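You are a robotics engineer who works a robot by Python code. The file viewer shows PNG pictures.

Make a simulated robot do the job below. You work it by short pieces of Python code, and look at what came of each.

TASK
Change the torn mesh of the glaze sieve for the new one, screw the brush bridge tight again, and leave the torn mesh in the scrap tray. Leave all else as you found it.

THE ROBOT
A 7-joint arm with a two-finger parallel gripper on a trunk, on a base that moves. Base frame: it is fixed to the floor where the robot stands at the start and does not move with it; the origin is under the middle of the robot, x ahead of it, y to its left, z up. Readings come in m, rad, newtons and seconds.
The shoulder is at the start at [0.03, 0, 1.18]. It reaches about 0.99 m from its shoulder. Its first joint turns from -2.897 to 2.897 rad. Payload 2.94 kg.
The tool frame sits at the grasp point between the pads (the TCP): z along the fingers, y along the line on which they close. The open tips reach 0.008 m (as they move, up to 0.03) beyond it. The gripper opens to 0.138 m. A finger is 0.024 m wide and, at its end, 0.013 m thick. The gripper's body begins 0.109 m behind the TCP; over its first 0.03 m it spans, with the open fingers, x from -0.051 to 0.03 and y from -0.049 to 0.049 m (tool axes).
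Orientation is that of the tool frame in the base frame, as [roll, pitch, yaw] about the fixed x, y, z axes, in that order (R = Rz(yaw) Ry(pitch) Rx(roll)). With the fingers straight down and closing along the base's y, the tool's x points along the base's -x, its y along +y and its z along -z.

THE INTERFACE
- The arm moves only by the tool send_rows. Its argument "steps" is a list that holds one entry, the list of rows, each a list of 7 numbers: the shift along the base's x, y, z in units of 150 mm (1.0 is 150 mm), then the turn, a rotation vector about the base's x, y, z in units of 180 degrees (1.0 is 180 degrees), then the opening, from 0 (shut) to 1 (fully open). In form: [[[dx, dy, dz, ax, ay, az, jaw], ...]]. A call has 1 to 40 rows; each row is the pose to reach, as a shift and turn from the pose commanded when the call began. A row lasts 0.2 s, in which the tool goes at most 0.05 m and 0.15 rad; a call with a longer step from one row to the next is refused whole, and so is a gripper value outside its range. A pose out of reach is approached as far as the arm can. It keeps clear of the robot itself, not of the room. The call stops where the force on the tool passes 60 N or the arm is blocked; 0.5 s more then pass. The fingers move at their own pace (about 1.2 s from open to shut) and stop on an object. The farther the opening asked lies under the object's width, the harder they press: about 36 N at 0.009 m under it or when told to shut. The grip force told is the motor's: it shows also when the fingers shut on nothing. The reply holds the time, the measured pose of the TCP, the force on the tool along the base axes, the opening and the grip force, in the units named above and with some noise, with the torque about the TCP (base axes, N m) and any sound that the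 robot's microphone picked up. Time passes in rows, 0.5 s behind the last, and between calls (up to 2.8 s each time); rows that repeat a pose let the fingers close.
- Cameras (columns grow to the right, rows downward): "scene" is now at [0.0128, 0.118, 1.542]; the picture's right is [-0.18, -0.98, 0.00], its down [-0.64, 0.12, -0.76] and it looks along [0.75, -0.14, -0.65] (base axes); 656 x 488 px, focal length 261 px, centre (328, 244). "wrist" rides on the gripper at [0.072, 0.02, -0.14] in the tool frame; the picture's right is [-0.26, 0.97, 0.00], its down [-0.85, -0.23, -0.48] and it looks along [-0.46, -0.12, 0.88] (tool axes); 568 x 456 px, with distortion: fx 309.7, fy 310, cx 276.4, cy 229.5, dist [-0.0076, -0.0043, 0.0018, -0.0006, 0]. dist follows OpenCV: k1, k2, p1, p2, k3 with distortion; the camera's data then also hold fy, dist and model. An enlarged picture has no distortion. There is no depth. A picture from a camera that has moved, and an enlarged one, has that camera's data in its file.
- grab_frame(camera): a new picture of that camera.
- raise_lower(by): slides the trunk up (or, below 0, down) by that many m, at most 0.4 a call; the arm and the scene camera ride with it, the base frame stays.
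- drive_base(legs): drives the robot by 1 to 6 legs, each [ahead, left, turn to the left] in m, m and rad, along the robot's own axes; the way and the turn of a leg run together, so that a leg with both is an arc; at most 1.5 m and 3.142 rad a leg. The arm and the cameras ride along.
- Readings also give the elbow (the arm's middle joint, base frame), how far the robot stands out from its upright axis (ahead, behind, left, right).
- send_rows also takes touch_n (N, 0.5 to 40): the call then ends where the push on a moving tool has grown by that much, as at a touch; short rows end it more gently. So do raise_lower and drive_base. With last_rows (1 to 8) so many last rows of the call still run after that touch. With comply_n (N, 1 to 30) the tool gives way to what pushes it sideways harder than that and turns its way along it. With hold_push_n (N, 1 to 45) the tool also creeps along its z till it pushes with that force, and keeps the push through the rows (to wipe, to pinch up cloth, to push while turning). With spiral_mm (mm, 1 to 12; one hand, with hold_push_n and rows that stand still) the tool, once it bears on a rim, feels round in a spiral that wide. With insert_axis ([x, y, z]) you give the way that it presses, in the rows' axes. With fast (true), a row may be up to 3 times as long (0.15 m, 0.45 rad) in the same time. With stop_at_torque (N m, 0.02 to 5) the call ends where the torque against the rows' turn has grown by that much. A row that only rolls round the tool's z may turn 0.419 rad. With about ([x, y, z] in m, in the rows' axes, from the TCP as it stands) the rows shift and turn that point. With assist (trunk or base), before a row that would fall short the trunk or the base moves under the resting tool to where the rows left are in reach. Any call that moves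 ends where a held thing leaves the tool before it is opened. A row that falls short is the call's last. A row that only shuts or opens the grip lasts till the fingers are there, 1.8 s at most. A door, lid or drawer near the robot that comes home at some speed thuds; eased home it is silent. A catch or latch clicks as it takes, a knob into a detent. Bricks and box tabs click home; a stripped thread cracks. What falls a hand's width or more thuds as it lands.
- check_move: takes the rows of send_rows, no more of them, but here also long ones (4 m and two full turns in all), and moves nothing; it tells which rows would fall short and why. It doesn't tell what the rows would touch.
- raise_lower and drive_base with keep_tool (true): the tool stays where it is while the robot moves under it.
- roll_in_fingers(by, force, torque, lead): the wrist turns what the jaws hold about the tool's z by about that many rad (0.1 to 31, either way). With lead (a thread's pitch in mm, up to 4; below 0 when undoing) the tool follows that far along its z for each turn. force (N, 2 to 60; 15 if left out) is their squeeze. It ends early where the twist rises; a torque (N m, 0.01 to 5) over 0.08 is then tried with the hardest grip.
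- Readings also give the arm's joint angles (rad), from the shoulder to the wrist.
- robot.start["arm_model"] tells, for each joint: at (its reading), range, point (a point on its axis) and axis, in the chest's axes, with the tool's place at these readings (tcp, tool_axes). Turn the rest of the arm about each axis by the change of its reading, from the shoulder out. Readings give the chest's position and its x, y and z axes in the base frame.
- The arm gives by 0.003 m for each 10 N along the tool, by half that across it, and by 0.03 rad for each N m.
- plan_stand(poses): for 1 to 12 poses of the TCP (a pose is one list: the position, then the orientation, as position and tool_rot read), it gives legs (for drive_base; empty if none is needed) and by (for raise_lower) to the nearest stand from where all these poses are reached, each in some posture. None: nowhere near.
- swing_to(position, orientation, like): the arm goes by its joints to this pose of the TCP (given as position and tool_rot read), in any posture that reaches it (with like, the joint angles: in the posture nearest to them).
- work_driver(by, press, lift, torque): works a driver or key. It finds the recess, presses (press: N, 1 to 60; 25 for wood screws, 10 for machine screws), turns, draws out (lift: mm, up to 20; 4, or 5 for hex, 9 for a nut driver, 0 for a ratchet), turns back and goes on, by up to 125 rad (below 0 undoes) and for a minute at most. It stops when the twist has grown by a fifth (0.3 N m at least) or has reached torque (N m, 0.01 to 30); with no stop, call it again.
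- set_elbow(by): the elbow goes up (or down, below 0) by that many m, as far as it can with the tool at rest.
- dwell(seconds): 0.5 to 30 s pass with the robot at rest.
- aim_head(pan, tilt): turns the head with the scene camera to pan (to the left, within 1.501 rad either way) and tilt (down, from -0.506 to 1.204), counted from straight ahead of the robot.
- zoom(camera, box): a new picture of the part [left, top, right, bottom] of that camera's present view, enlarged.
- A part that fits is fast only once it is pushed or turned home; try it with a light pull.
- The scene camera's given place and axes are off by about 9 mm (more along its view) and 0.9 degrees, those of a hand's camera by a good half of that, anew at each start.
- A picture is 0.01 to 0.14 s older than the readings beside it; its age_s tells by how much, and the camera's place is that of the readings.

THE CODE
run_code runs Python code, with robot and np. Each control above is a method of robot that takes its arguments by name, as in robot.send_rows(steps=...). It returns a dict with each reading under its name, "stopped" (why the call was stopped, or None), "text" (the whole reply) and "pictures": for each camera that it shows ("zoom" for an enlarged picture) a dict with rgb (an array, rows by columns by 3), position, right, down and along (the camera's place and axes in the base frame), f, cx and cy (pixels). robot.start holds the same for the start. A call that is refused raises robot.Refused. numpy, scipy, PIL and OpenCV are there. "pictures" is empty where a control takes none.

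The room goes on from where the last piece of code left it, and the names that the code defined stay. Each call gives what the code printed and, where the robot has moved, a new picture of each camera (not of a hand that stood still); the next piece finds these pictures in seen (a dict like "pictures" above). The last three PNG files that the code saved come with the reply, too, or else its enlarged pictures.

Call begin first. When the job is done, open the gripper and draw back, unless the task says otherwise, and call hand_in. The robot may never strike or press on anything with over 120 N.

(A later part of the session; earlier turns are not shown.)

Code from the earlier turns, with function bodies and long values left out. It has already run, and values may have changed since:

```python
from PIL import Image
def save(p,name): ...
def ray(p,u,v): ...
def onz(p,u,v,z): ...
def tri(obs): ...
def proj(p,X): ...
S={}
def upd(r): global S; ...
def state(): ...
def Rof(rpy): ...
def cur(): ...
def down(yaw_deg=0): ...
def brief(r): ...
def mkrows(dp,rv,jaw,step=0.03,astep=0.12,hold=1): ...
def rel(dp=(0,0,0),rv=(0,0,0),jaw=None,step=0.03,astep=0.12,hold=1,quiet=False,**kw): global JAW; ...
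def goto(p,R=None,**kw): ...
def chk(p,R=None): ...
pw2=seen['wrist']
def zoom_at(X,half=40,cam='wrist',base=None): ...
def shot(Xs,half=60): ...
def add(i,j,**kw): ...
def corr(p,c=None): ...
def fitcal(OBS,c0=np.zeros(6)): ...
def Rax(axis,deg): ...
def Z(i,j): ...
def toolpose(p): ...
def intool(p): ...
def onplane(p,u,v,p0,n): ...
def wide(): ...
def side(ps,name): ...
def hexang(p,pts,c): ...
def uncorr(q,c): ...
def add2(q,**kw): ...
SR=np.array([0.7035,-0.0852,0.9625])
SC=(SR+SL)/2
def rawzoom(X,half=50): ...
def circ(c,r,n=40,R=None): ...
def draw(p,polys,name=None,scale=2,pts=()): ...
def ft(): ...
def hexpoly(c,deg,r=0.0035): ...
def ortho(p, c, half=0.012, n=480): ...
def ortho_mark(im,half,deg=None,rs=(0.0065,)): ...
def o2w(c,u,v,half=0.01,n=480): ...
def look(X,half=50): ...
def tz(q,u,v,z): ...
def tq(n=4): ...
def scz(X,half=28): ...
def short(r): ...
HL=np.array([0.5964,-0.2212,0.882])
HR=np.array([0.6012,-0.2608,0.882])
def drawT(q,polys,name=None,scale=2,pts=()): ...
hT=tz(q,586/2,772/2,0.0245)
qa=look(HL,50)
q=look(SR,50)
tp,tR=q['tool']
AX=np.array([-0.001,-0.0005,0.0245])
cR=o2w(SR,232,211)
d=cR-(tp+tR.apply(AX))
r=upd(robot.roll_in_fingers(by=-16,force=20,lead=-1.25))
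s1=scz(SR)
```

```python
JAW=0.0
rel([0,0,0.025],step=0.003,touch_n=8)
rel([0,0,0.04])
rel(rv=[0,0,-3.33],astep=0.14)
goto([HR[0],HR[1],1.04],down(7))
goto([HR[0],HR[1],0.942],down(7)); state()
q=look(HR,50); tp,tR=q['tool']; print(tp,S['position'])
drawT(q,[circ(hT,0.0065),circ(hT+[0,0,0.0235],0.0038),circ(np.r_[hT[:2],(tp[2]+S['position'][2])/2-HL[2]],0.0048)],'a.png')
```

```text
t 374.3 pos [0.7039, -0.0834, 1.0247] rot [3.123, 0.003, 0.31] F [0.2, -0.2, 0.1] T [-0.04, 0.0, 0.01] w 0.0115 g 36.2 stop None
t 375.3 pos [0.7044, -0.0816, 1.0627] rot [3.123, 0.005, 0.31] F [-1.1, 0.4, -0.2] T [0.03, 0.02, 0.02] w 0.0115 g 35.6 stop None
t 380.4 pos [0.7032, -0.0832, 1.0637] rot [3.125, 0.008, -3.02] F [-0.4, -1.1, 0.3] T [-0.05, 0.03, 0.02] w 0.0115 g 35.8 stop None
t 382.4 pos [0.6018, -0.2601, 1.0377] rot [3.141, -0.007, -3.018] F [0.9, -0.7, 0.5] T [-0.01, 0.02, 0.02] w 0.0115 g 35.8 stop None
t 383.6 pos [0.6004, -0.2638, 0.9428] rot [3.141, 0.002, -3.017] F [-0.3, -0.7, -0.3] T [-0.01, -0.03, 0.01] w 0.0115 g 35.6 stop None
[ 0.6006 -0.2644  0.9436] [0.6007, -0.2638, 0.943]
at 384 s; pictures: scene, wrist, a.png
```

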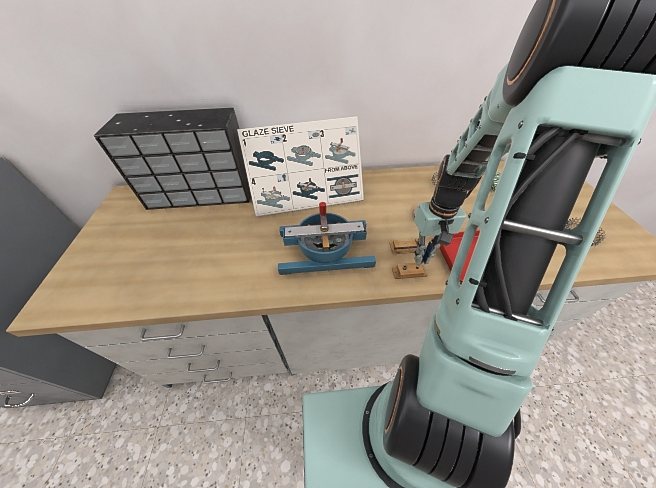

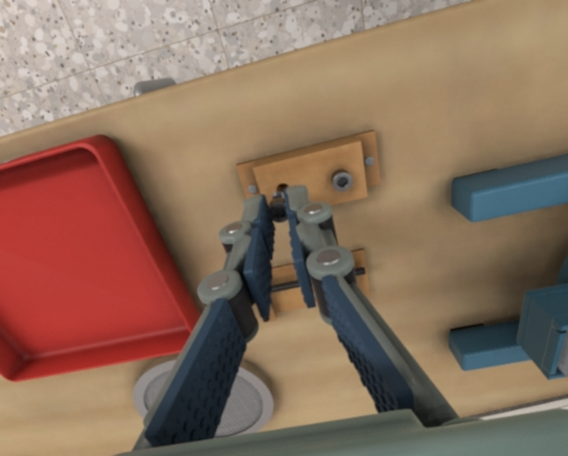

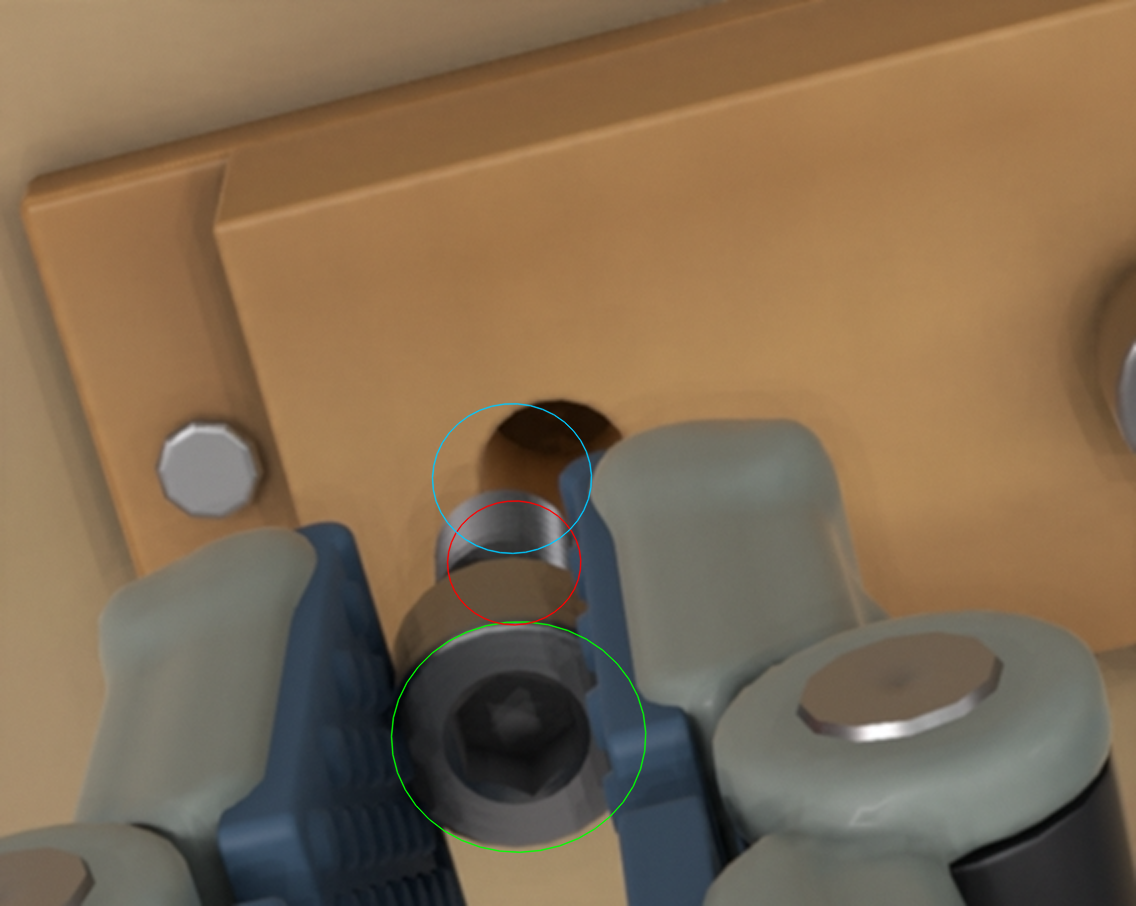

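```python
tipT=tz(q,505/2,553/2,0.048); holeT=tz(q,556/2,474/2,0.9433-HL[2]); print(tipT,holeT)
d=tR.apply(holeT-tipT); d[2]=-0.009; print(d)
rel(d,step=0.003); state()
q=look(HR,50); tp,tR=q['tool']; print(tp,S['position'])
drawT(q,[circ(hT,0.0065),circ(tipT,0.0038),circ(np.r_[tipT[:2],(tp[2]+S['position'][2])/2-HL[2]],0.0048)],'a.png')
```

```text
[-0.0007 -0.0007  0.048 ] [-0.0018  0.0023  0.0613]
[ 0.0007  0.0031 -0.009 ]
t 385.2 pos [0.6002, -0.2604, 0.9335] rot [3.141, 0.0, -3.017] F [0.2, 0.5, -1.4] T [0.0, 0.02, 0.0] w 0.0115 g 35.9 stop None
[ 0.6001 -0.259   0.9336] [0.6002, -0.2606, 0.9339]
at 386 s; pictures: scene, wrist, a.png
```

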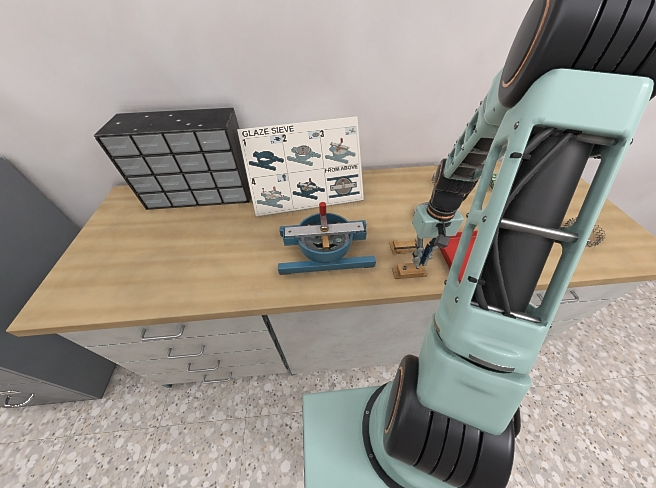

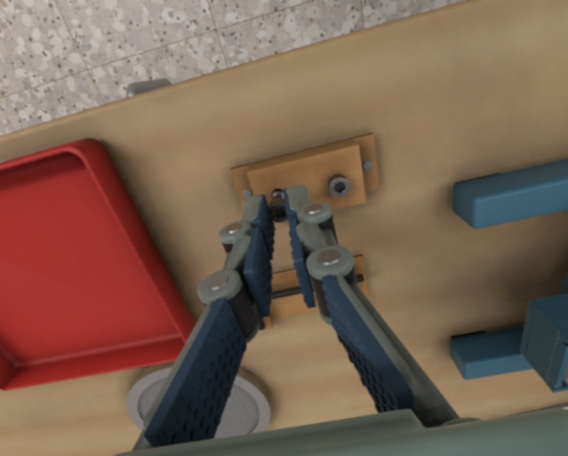

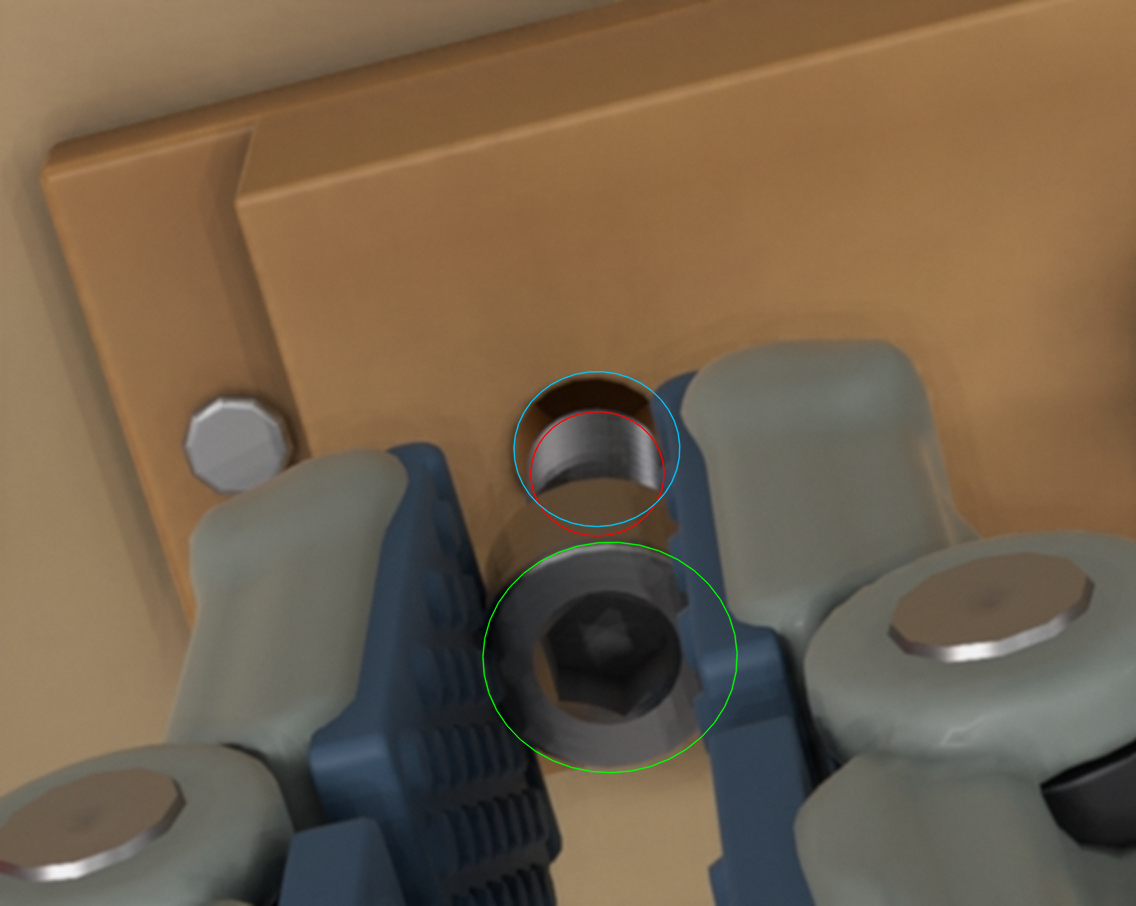

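```python
r=rel([0.0002,0,-0.023],step=0.0015,hold=0,touch_n=4); print(tq(2))
if S['position'][2]<0.918:
    rel(jaw=0.16,hold=0)
    rel([0,0,0.03],step=0.01)
    goto([0.62,-0.2,1.07],down(6.6),jaw=0.6)
    goto([0.67,0.0,1.10],down(6.6)); state()
    r=upd(robot.aim_head(pan=0.0,tilt=0.85))
    save(scz(SC,60),'a.png')
```

```text
t 389.5 pos [0.6015, -0.2593, 0.9138] rot [3.141, 0.0, -3.017] F [0.1, 0.2, 0.4] T [0.0, 0.0, -0.01] w 0.0115 g 35.4 stop stopped in row 16: the force on the tool changed by as much as was asked; the commanded pose now lies on the row's line, as far along as the tool got
(array([ 0. , -0. ,  0.6]), array([-0.005, -0.01 ,  0.005]))
t 391.0 pos [0.6014, -0.2593, 0.9137] rot [3.141, 0.0, -3.017] F [-0.2, 0.7, 0.1] T [-0.01, 0.0, 0.03] w 0.0211 g 0.1 stop None
t 392.1 pos [0.602, -0.2583, 0.9455] rot [3.141, 0.002, -3.017] F [-0.8, 0.3, -0.4] T [-0.06, 0.02, 0.02] w 0.0211 g 0.1 stop None
t 393.6 pos [0.6189, -0.2016, 1.072] rot [-3.138, 0.004, -3.024] F [0.1, -0.3, -0.2] T [-0.01, -0.01, 0.01] w 0.0824 g 0.0 stop None
t 395.6 pos [0.6699, 0.0024, 1.0985] rot [3.139, 0.002, -3.031] F [0.5, -0.5, 0.4] T [0.0, 0.0, 0.0] w 0.0824 g 0.1 stop None
at 397 s; pictures: scene, wrist, a.png
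```

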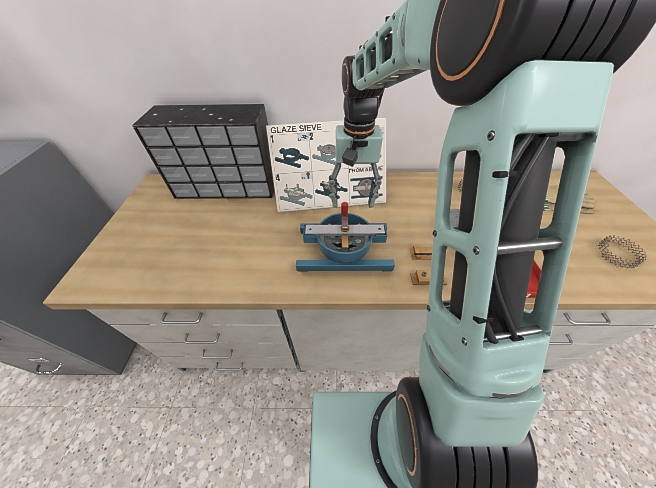

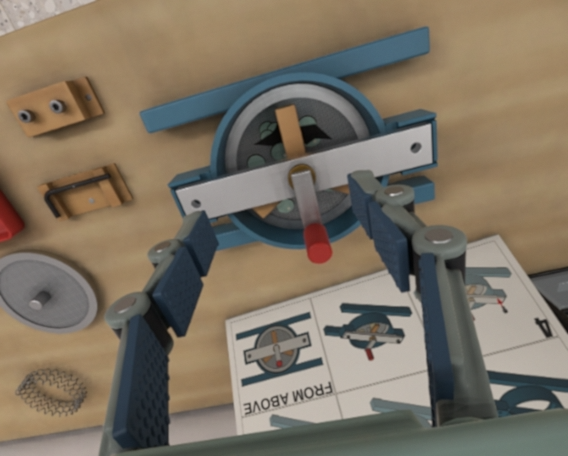

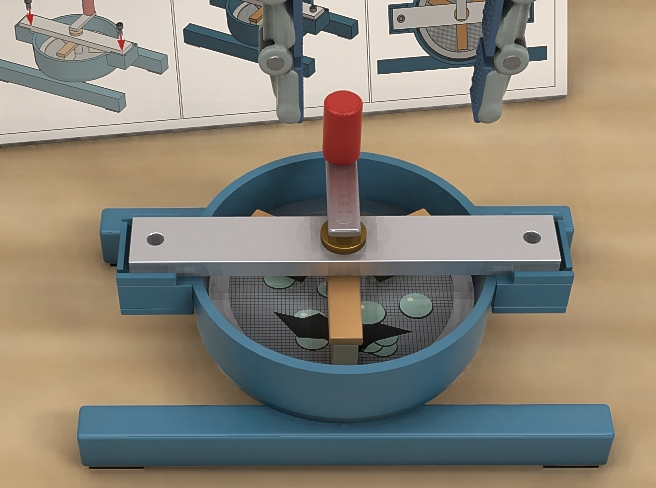

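```python
TH=6.6; UU=np.array([np.cos(np.radians(TH)),np.sin(np.radians(TH)),0]); VV=np.array([-UU[1],UU[0],0])
SR=np.array([0.7037,-0.0850,0.9625]); SL=np.array([0.6792,0.1258,0.9628]); SC=(SR+SL)/2
G=SC-0.031*VV
goto([G[0],G[1],1.08],down(TH+90),jaw=0.38)
goto([G[0],G[1],1.0],down(TH+90),step=0.015,touch_n=5); state()
q=look(np.r_[G[:2],0.9545],110); tp,tR=q['tool']; print(tp,S['position'],S['width'])
def rect(c,a,b,U=None,V=None):
    U=UU if U is None else U;V=VV if V is None else V
    return np.array([c+i*a*U+j*b*V for i,j in [(1,1),(1,-1),(-1,-1),(-1,1),(1,1)]])
BC=np.r_[SC[:2],0.9545]
draw(q,[rect(BC,0.018,0.12),rect(np.r_[tp[:2],0.9545]+0.0325*UU,0.0065,0.012),rect(np.r_[tp[:2],0.9545]-0.0325*UU,0.0065,0.012)],'a.png')
save(scz(SC,50),'b.png')
```

```text
t 400.3 pos [0.6954, -0.0131, 1.0785] rot [3.14, 0.003, -1.456] F [-0.6, -0.4, 0.0] T [0.01, 0.0, -0.04] w 0.0524 g 0.0 stop None
t 403.8 pos [0.6965, -0.0099, 1.0005] rot [3.139, 0.002, -1.46] F [0.7, 0.4, 0.3] T [0.01, 0.01, -0.01] w 0.0524 g 0.0 stop None
[ 0.6957 -0.0103  0.9998] [0.6966, -0.01, 1.0007] 0.0524
at 404 s; pictures: scene, wrist, a.png, b.png
```

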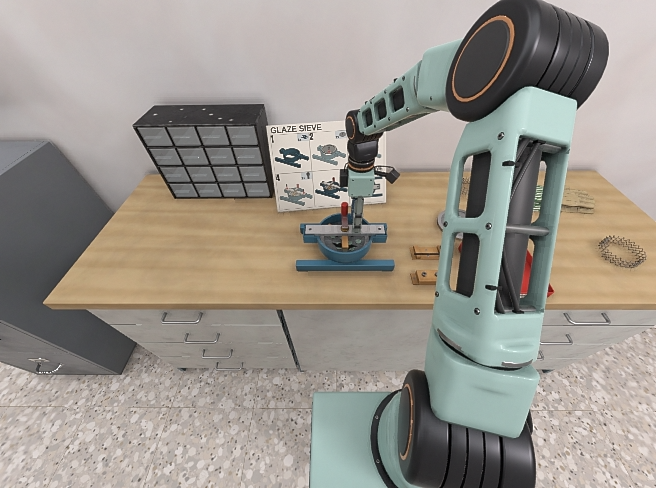

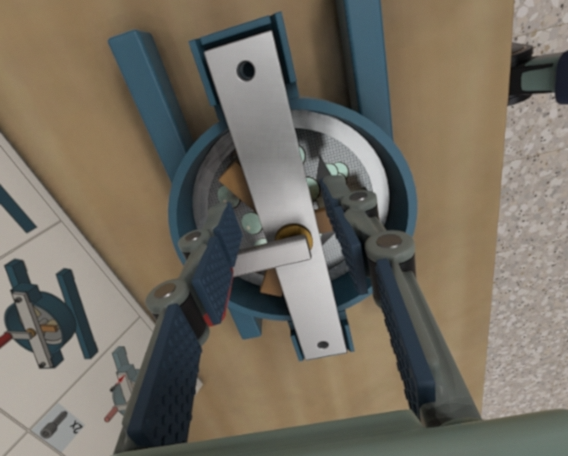

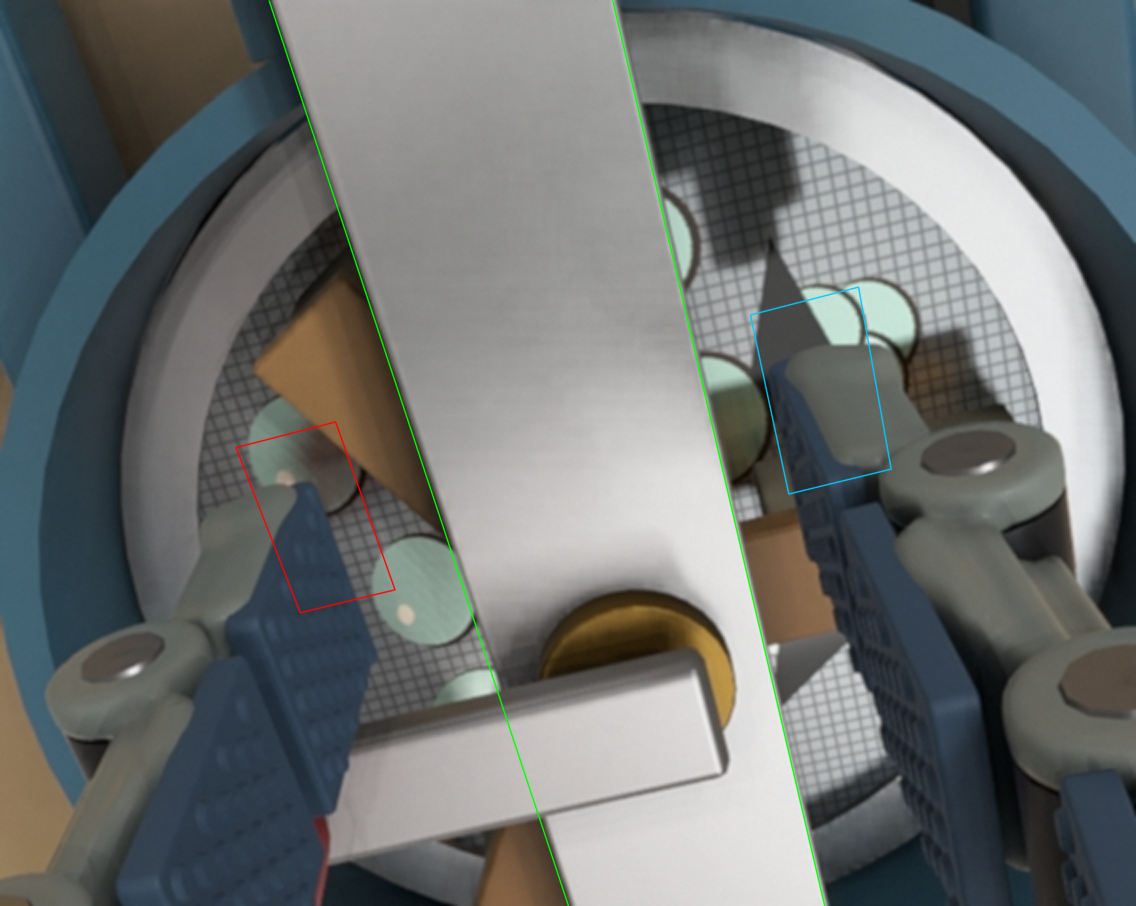

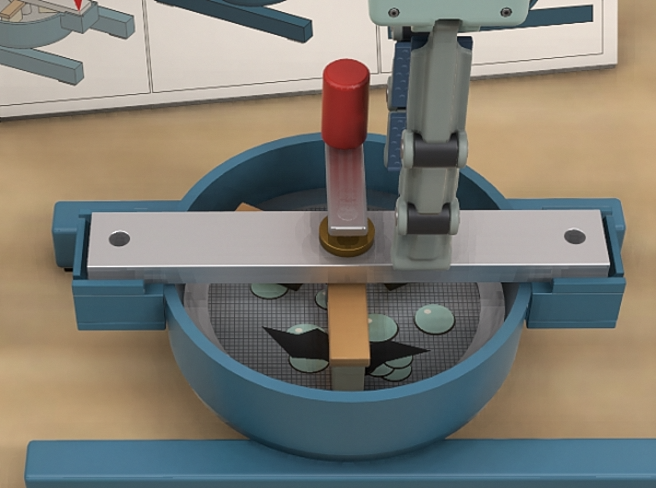

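```python
rel(0.003*VV-0.0007*UU+[0,0,-0.0215],step=0.002,touch_n=4)
rel(jaw=0.0,hold=1); print(tq(2))
BG=cur(); wB0=look(np.r_[G[:2],0.9545],280); zB0=look(np.r_[SR[:2],0.9545],60); sB0=scz(SC,50)
rel([0,0,0.008],step=0.002,touch_n=20); print(tq(3))
sB1=scz(SC,50); side([sB0,sB1],'a.png'); save(zB0,'b.png')
```

```text
t 407.0 pos [0.6949, -0.0056, 0.9805] rot [3.141, 0.002, -1.46] F [-0.4, -0.6, 0.3] T [0.01, -0.02, 0.0] w 0.0524 g 0.1 stop None
t 407.9 pos [0.6949, -0.0056, 0.9805] rot [3.141, 0.002, -1.46] F [0.8, 0.5, 0.3] T [-0.04, 0.12, -0.02] w 0.0359 g 34.7 stop None
(array([-0.3,  0.2,  0.2]), array([-0.025,  0.095, -0.02 ]))
t 410.4 pos [0.6961, -0.0055, 0.9841] rot [-3.14, -0.003, -1.462] F [-0.5, 0.3, -4.0] T [-0.09, -0.02, -0.01] w 0.0359 g 35.4 stop None
(array([ 0.1,  0.1, -4. ]), array([-0.103, -0.01 ,  0.013]))
at 412 s; pictures: scene, wrist, a.png, b.png
```

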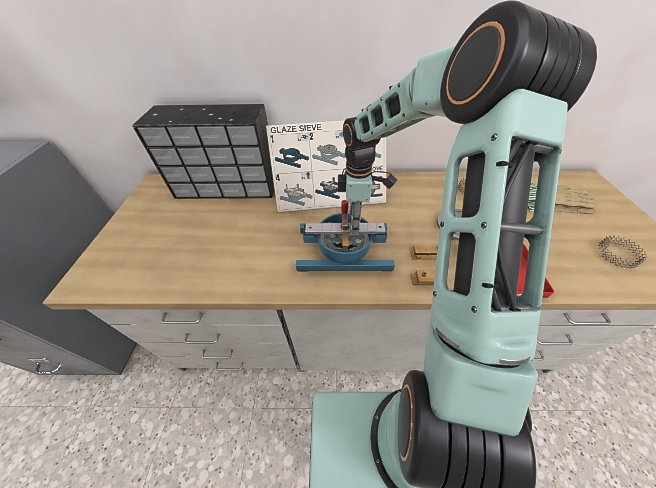

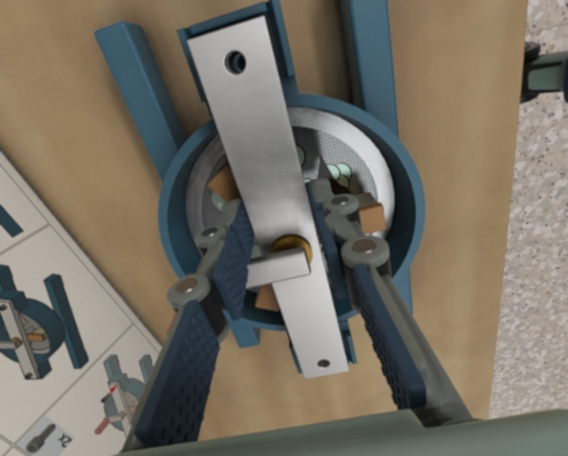

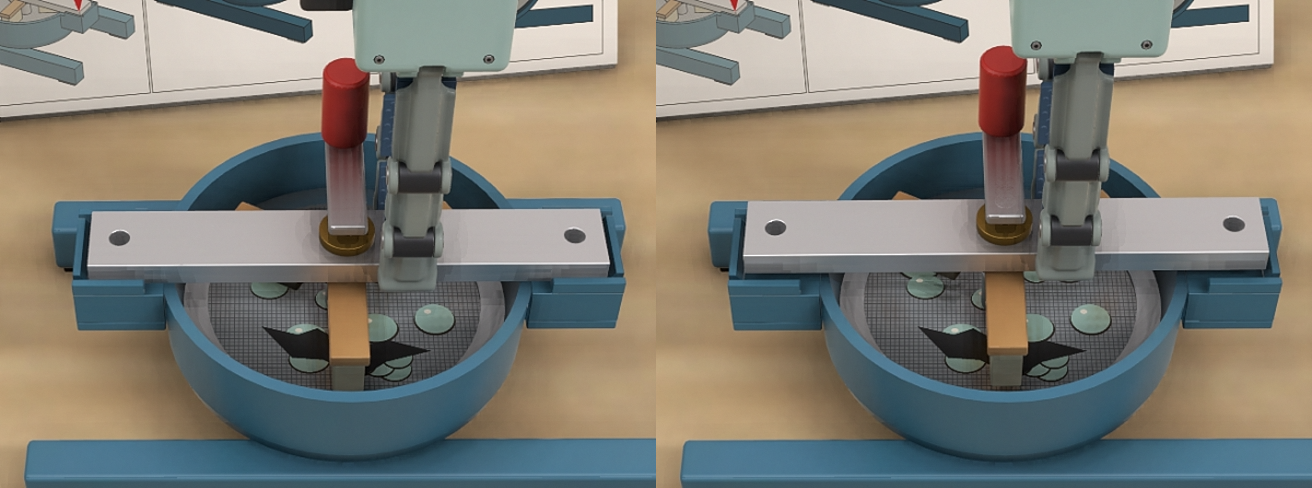

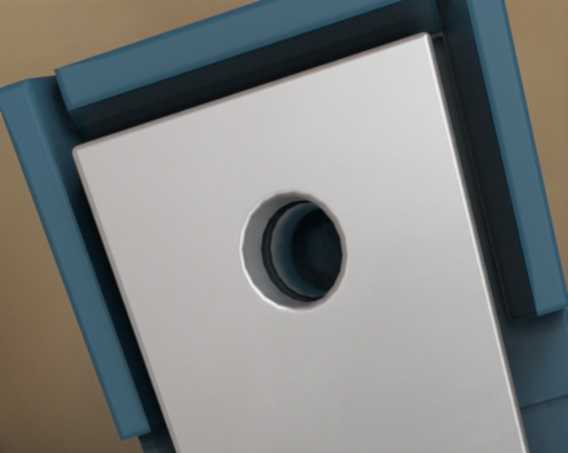

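```python
rel([0,0,0.07],step=0.005,touch_n=6); print(tq(2))
save(scz(SC+[0,0,0.03],55),'a.png')
```

```text
t 415.3 pos [0.6936, -0.0055, 1.0571] rot [-3.14, -0.003, -1.462] F [-0.5, 0.9, -3.5] T [-0.1, -0.03, -0.04] w 0.0359 g 34.7 stop None
(array([ 0.1,  0. , -4.1]), array([-0.11 ,  0.02 , -0.015]))
at 416 s; pictures: scene, wrist, a.png
```

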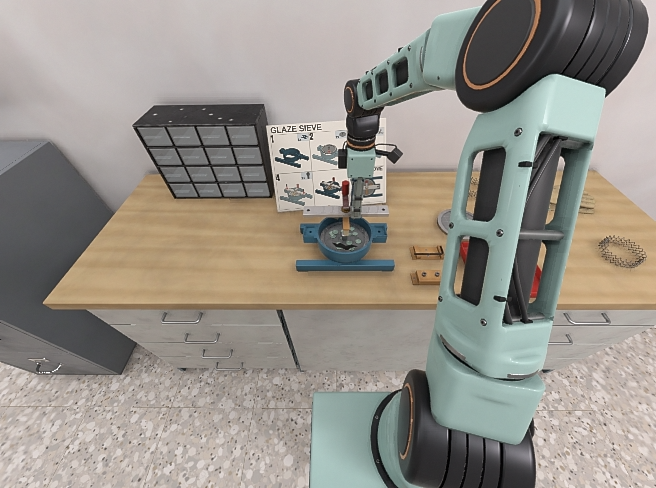

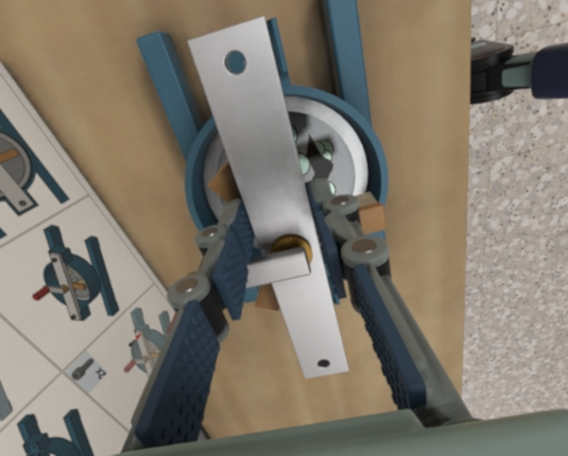

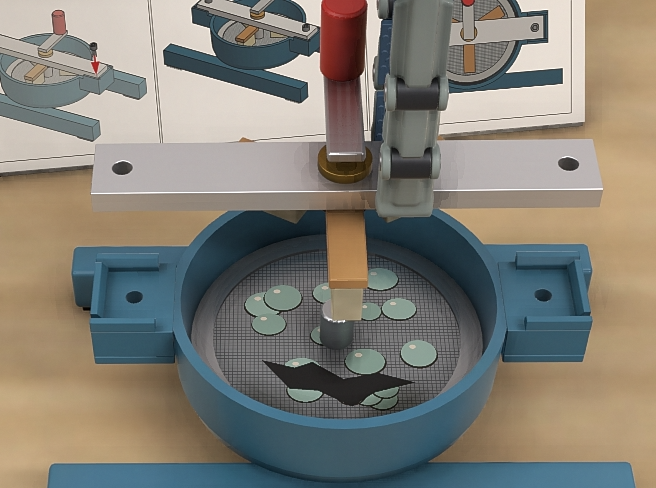

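```python
print(chk([0.62,0.305,0.93]))
goto([0.62,0.305,1.06],step=0.02)
goto([0.62,0.305,0.975],step=0.015,touch_n=3)
save(scz([0.63,0.27,0.9],80),'a.png')
```

```text
every row is in reach
t 420.2 pos [0.62, 0.304, 1.0594] rot [-3.14, -0.003, -1.462] F [-0.4, 0.4, -4.0] T [-0.1, -0.01, 0.03] w 0.0359 g 35.2 stop None
t 424.1 pos [0.6214, 0.3057, 0.9754] rot [-3.14, -0.003, -1.462] F [-0.2, -0.5, -3.5] T [-0.11, -0.02, 0.01] w 0.0359 g 35.1 stop None
at 424 s; pictures: scene, wrist, a.png
```

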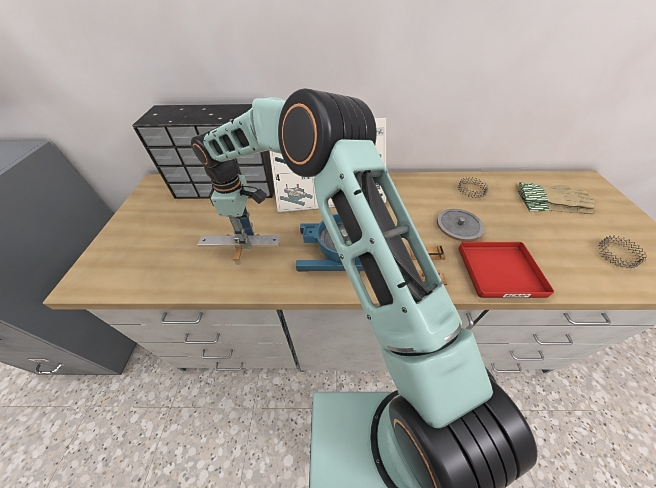

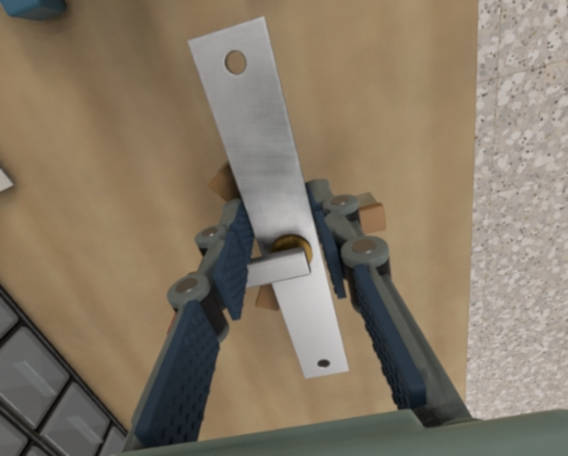

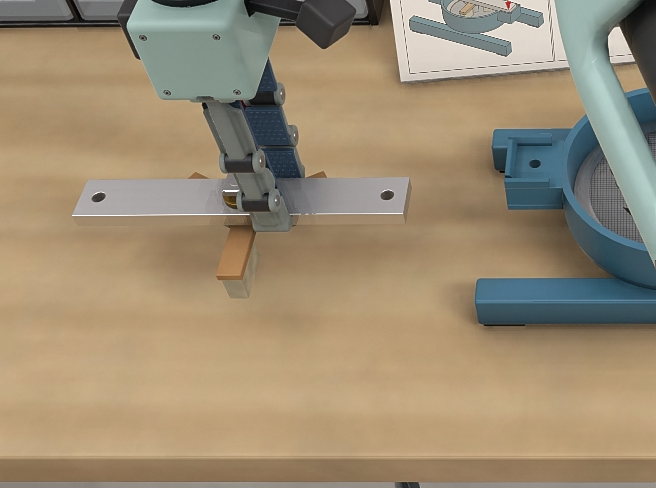

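```python
rel([0,0,-0.06],step=0.002,hold=0,touch_n=4); print(tq(2))
save(scz([0.63,0.32,0.9],50),'a.png')
```

```text
t 430.3 pos [0.6218, 0.3054, 0.9252] rot [-3.14, 0.003, -1.461] F [0.3, -0.4, -2.4] T [-0.05, 0.09, -0.03] w 0.0359 g 35.4 stop stopped in row 28: the force on the tool changed by as much as was asked; the commanded pose now lies on the row's line, as far along as the tool got
(array([ 0. ,  0.2, -2.4]), array([-0.055,  0.08 , -0.02 ]))
at 431 s; pictures: scene, wrist, a.png
```

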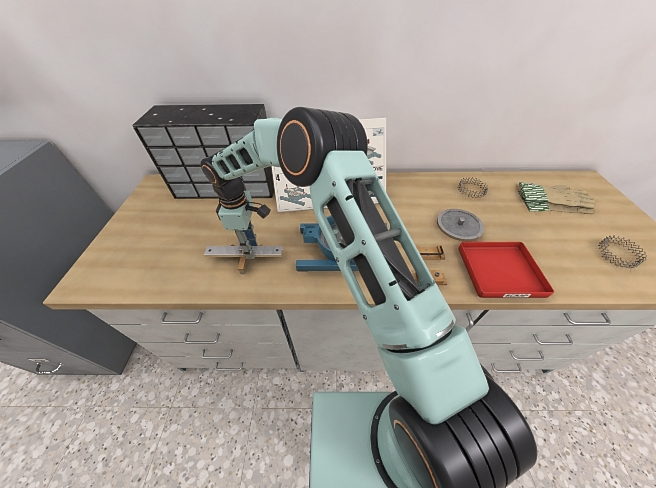

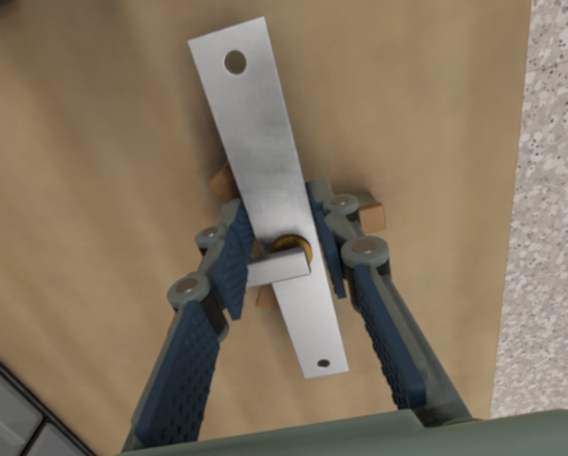

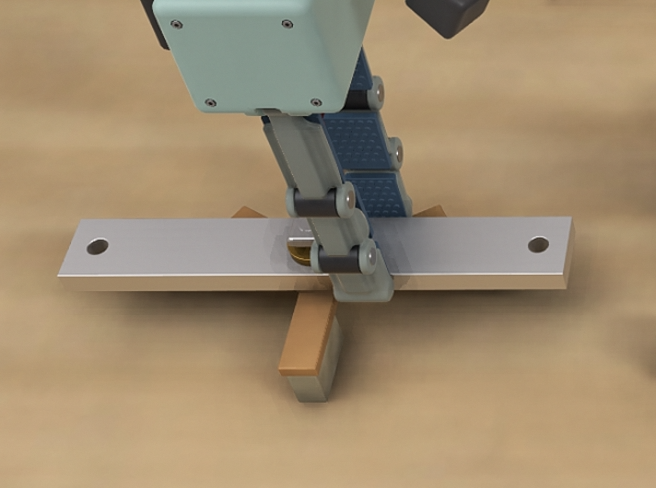

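```python
rel([0,0,-0.0006],hold=1); print(tq(2))
BP=cur()
rel(jaw=0.36,hold=1)
rel([0,0,0.08],step=0.01,touch_n=5)
sa=scz([0.63,0.32,0.9],50)
goto([0.62,0.28,1.07])
goto([SC[0]-0.02,SC[1],1.05],down(TH),jaw=0.5); state()
M1=look(np.r_[SC[:2],0.91],110)
goto([SC[0]+0.02,SC[1],1.05],down(TH+150)); state()
M2=look(np.r_[SC[:2],0.91],110)
save(sa,'a.png'); side([M1,M2],'b.png')
```

```text
t 431.7 pos [0.6218, 0.3054, 0.9253] rot [-3.14, 0.003, -1.461] F [-0.4, -0.2, -2.8] T [-0.02, 0.06, 0.01] w 0.0359 g 35.6 stop None
(array([-0.1, -0.1, -2.6]), array([-0.045,  0.095,  0.005]))
t 433.5 pos [0.6214, 0.3062, 0.9258] rot [-3.14, 0.003, -1.461] F [0.6, 0.2, 0.1] T [0.01, 0.0, -0.02] w 0.0493 g 0.0 stop None
t 437.3 pos [0.6197, 0.306, 1.0032] rot [-3.14, 0.003, -1.461] F [0.0, -0.2, -0.2] T [-0.02, -0.01, -0.04] w 0.0493 g 0.0 stop None
t 438.4 pos [0.6196, 0.2814, 1.0709] rot [-3.138, 0.004, -1.461] F [-0.5, 1.1, -0.6] T [0.01, 0.0, 0.0] w 0.0493 g 0.0 stop None
t 441.8 pos [0.671, 0.0174, 1.0526] rot [-3.141, -0.004, -3.021] F [0.6, 1.0, -0.2] T [-0.03, 0.01, 0.0] w 0.0696 g 0.0 stop None
t 447.1 pos [0.7128, 0.021, 1.0478] rot [3.139, 0.003, -0.409] F [0.7, 0.0, 0.4] T [-0.01, -0.01, 0.01] w 0.0696 g 0.0 stop None
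at 448 s; pictures: scene, wrist, a.png, b.png
```

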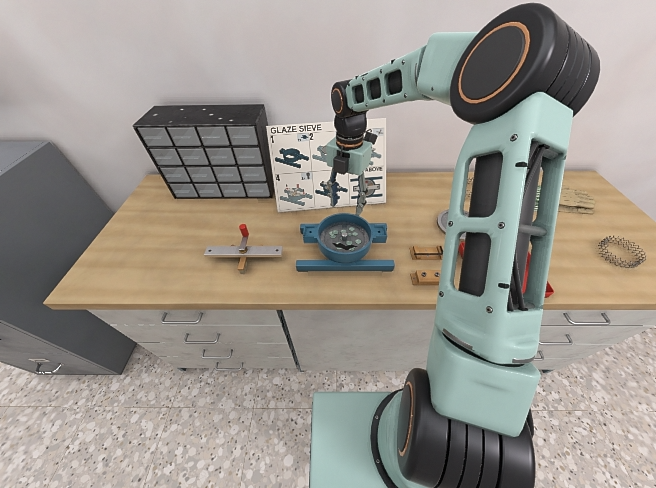

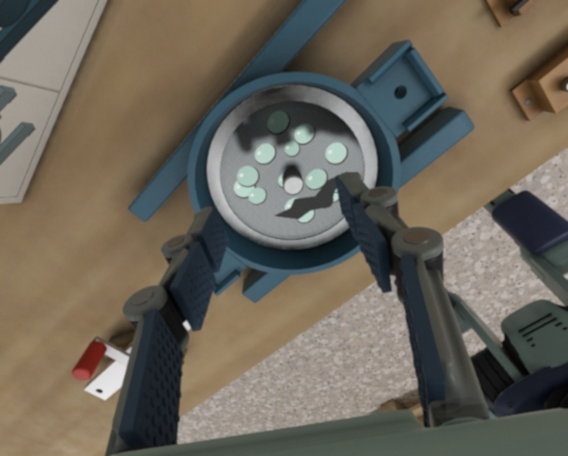

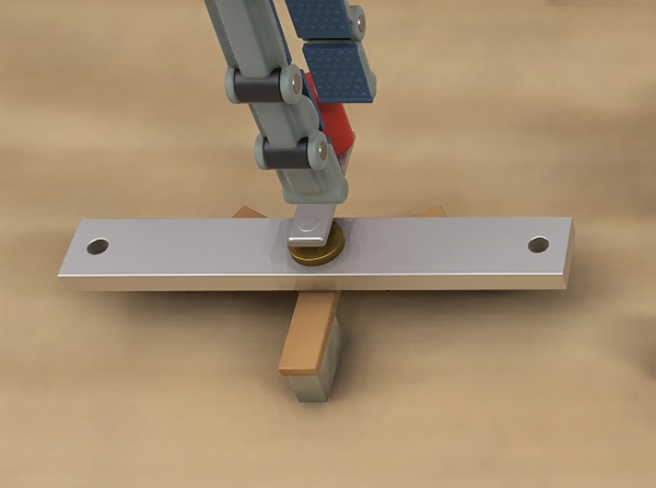

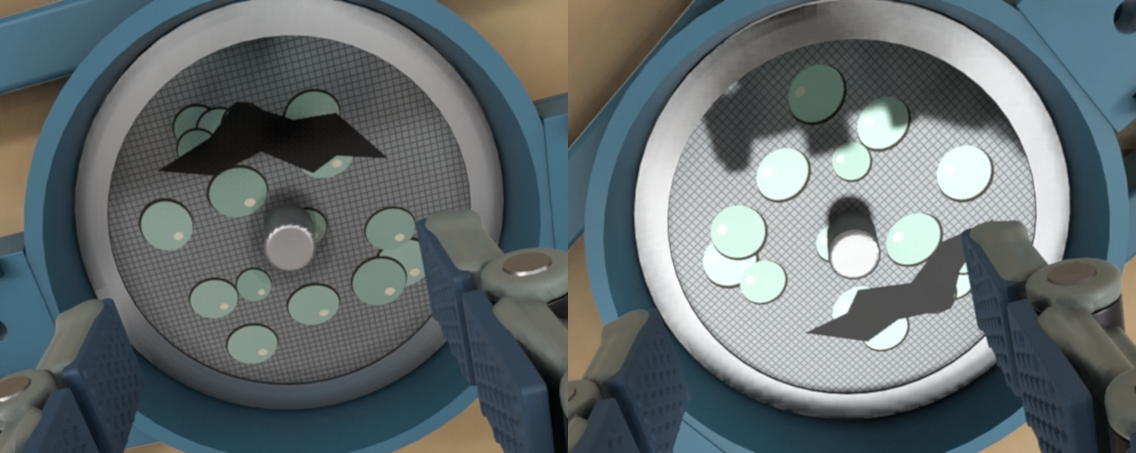

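```python
PT,e=tri([(M1,290,247),(M2,286,253)]);print('post top',PT,e)
print('blob',tri([(M1,166,225),(M2,396,172)]),tri([(M1,252,344),(M2,248,93)]),tri([(M1,161,171),(M2,240,333)])) 
print('post dia',np.linalg.norm(onz(M1,265,247,PT[2])-onz(M1,315,247,PT[2])))
for z in (0.895,0.90):
    print(z,np.linalg.norm(onz(M1,76,200,z)-onz(M1,503,200,z)),np.linalg.norm(onz(M1,108,205,z)-onz(M1,471,205,z)))
goto([PT[0],PT[1],0.99],down(TH),jaw=0.22); state()
q=look(PT,60); tp,tR=q['tool']; print(tp,S['position'])
draw(q,[circ(PT,0.008),circ(np.r_[tp[:2],PT[2]],0.008)],'a.png')
```

```text
post top [0.6908 0.022  0.9309] [0.0002, 0.0002]
blob (array([ 0.6838, -0.0226,  0.91  ]), [0.0, 0.0]) (array([0.7369, 0.0016, 0.9102]), [0.0002, 0.0002]) (array([0.6703, 0.0156, 0.9659]), [0.0333, 0.0333])
post dia 0.017331664718631422
0.895 0.1636482860119535 0.13954864002643178
0.9 0.1608764797721499 0.13718502351319123
t 452.6 pos [0.6911, 0.0228, 0.9893] rot [3.14, -0.004, -3.024] F [0.4, -0.9, -0.5] T [-0.03, -0.01, -0.01] w 0.0305 g 0.1 stop None
[0.6912 0.0219 0.9898] [0.6911, 0.0227, 0.9893]
at 453 s; pictures: scene, wrist, a.png
```

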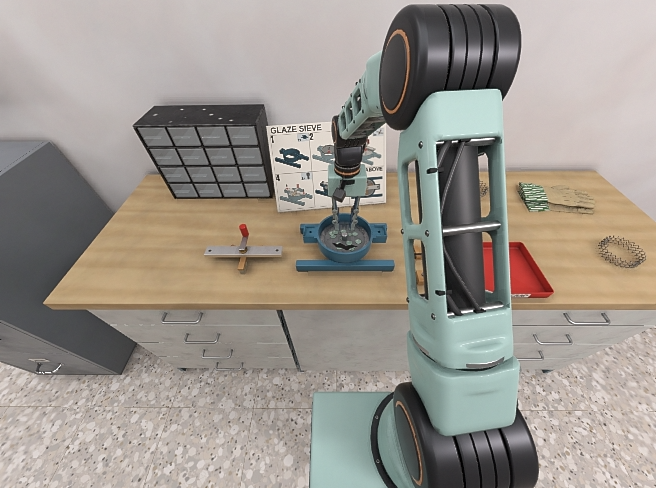

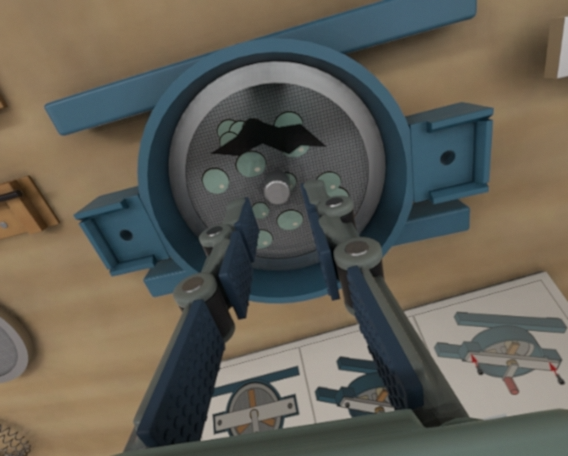

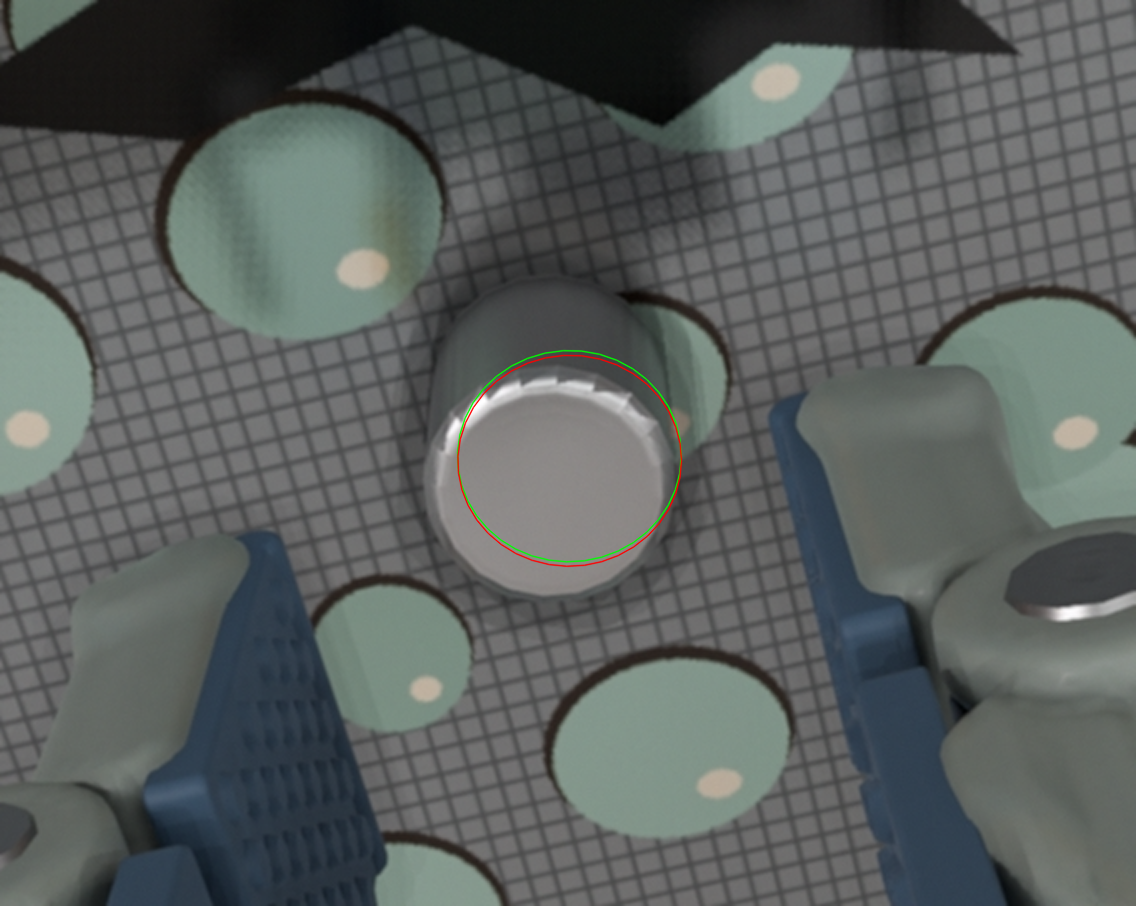

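```python
PT=onz(q,550/2,490/2,0.931); print(PT)
d=PT-(tp+tR.apply(AX)); d[2]=0.9465-0.9895
rel(d,step=0.004,touch_n=4)
rel(jaw=0.0,hold=1); print(tq(2))
MG=cur(); mq0=look(PT,170); print(mq0['tool'][0])
rel([0,0,0.012],step=0.002,touch_n=10); print(tq(2))
save(scz(SC-[0,0,0.03],50),'a.png'); save(mq0,'b.png')
```

```text
[0.6931 0.0203 0.931 ]
t 455.7 pos [0.6928, 0.0207, 0.9483] rot [3.14, -0.004, -3.023] F [-0.5, 1.0, 0.5] T [0.01, 0.02, 0.02] w 0.0305 g 0.0 stop None
t 456.7 pos [0.6926, 0.0208, 0.9483] rot [3.14, -0.004, -3.023] F [0.7, 0.4, 0.0] T [0.02, -0.01, 0.02] w 0.0177 g 36.0 stop None
(array([-0.1,  0.1, -0. ]), array([0.025, 0.01 , 0.01 ]))
[0.6912 0.0209 0.948 ]
t 459.4 pos [0.6917, 0.0212, 0.9588] rot [3.14, -0.004, -3.023] F [0.1, -0.3, -1.5] T [0.01, -0.02, 0.01] w 0.0177 g 35.0 stop None
(array([ 0. , -0.1, -1.6]), array([-0.025, -0.015, -0.025]))
at 460 s; pictures: scene, wrist, a.png, b.png
```

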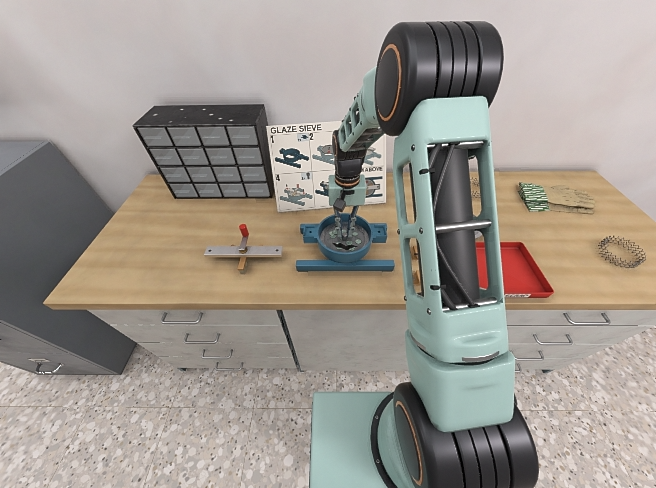

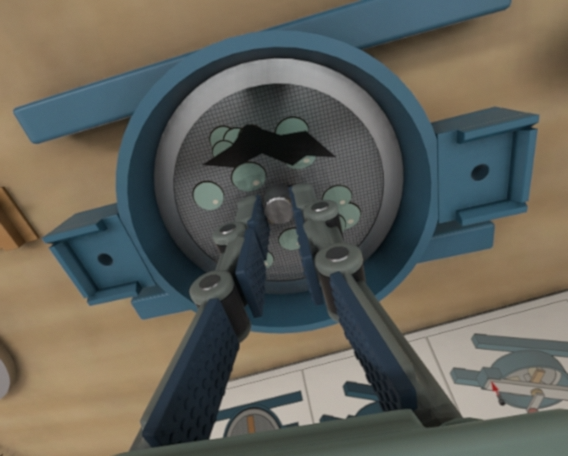

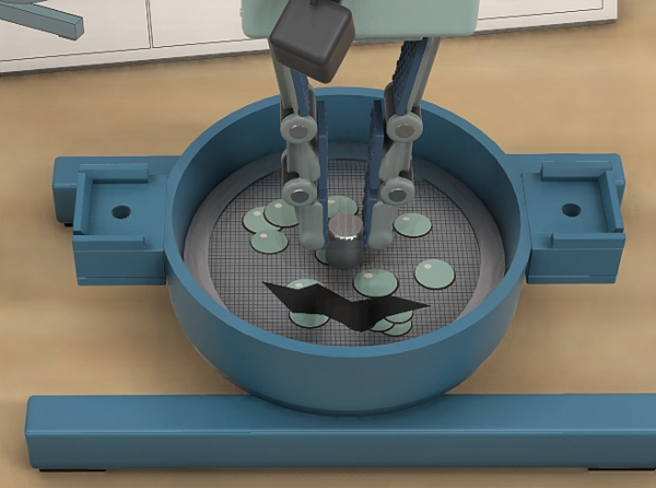

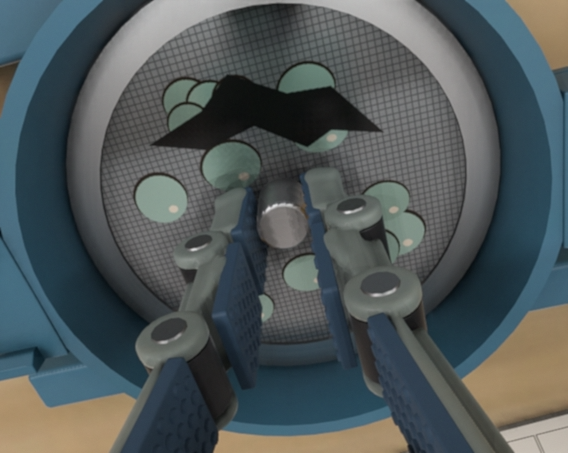

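```python
rel([0,0,0.07],step=0.006,touch_n=5)
p=corr(pw2)
for uv in [(22,225),(151,171),(214,283)]: print(onz(p,*uv,0.885))
goto([0.66,-0.2,1.05],step=0.025)
goto([0.62,-0.44,1.05],step=0.025); state()
wT=wide()
```

```text
t 463.6 pos [0.6926, 0.0208, 1.0287] rot [3.14, -0.004, -3.023] F [0.2, -0.5, -1.6] T [0.01, 0.0, -0.02] w 0.0177 g 35.9 stop None
[ 0.5718 -0.5634  0.885 ]
[ 0.5477 -0.3609  0.885 ]
[ 0.7311 -0.345   0.885 ]
t 466.0 pos [0.6583, -0.1989, 1.0494] rot [3.141, -0.004, -3.023] F [0.1, -0.2, -1.3] T [-0.01, 0.02, 0.01] w 0.0177 g 35.6 stop None
t 468.5 pos [0.6206, -0.4422, 1.0503] rot [-3.137, -0.004, -3.022] F [-0.4, -0.7, -1.5] T [-0.01, -0.02, 0.0] w 0.0177 g 35.4 stop None
at 469 s; pictures: scene, wrist
```

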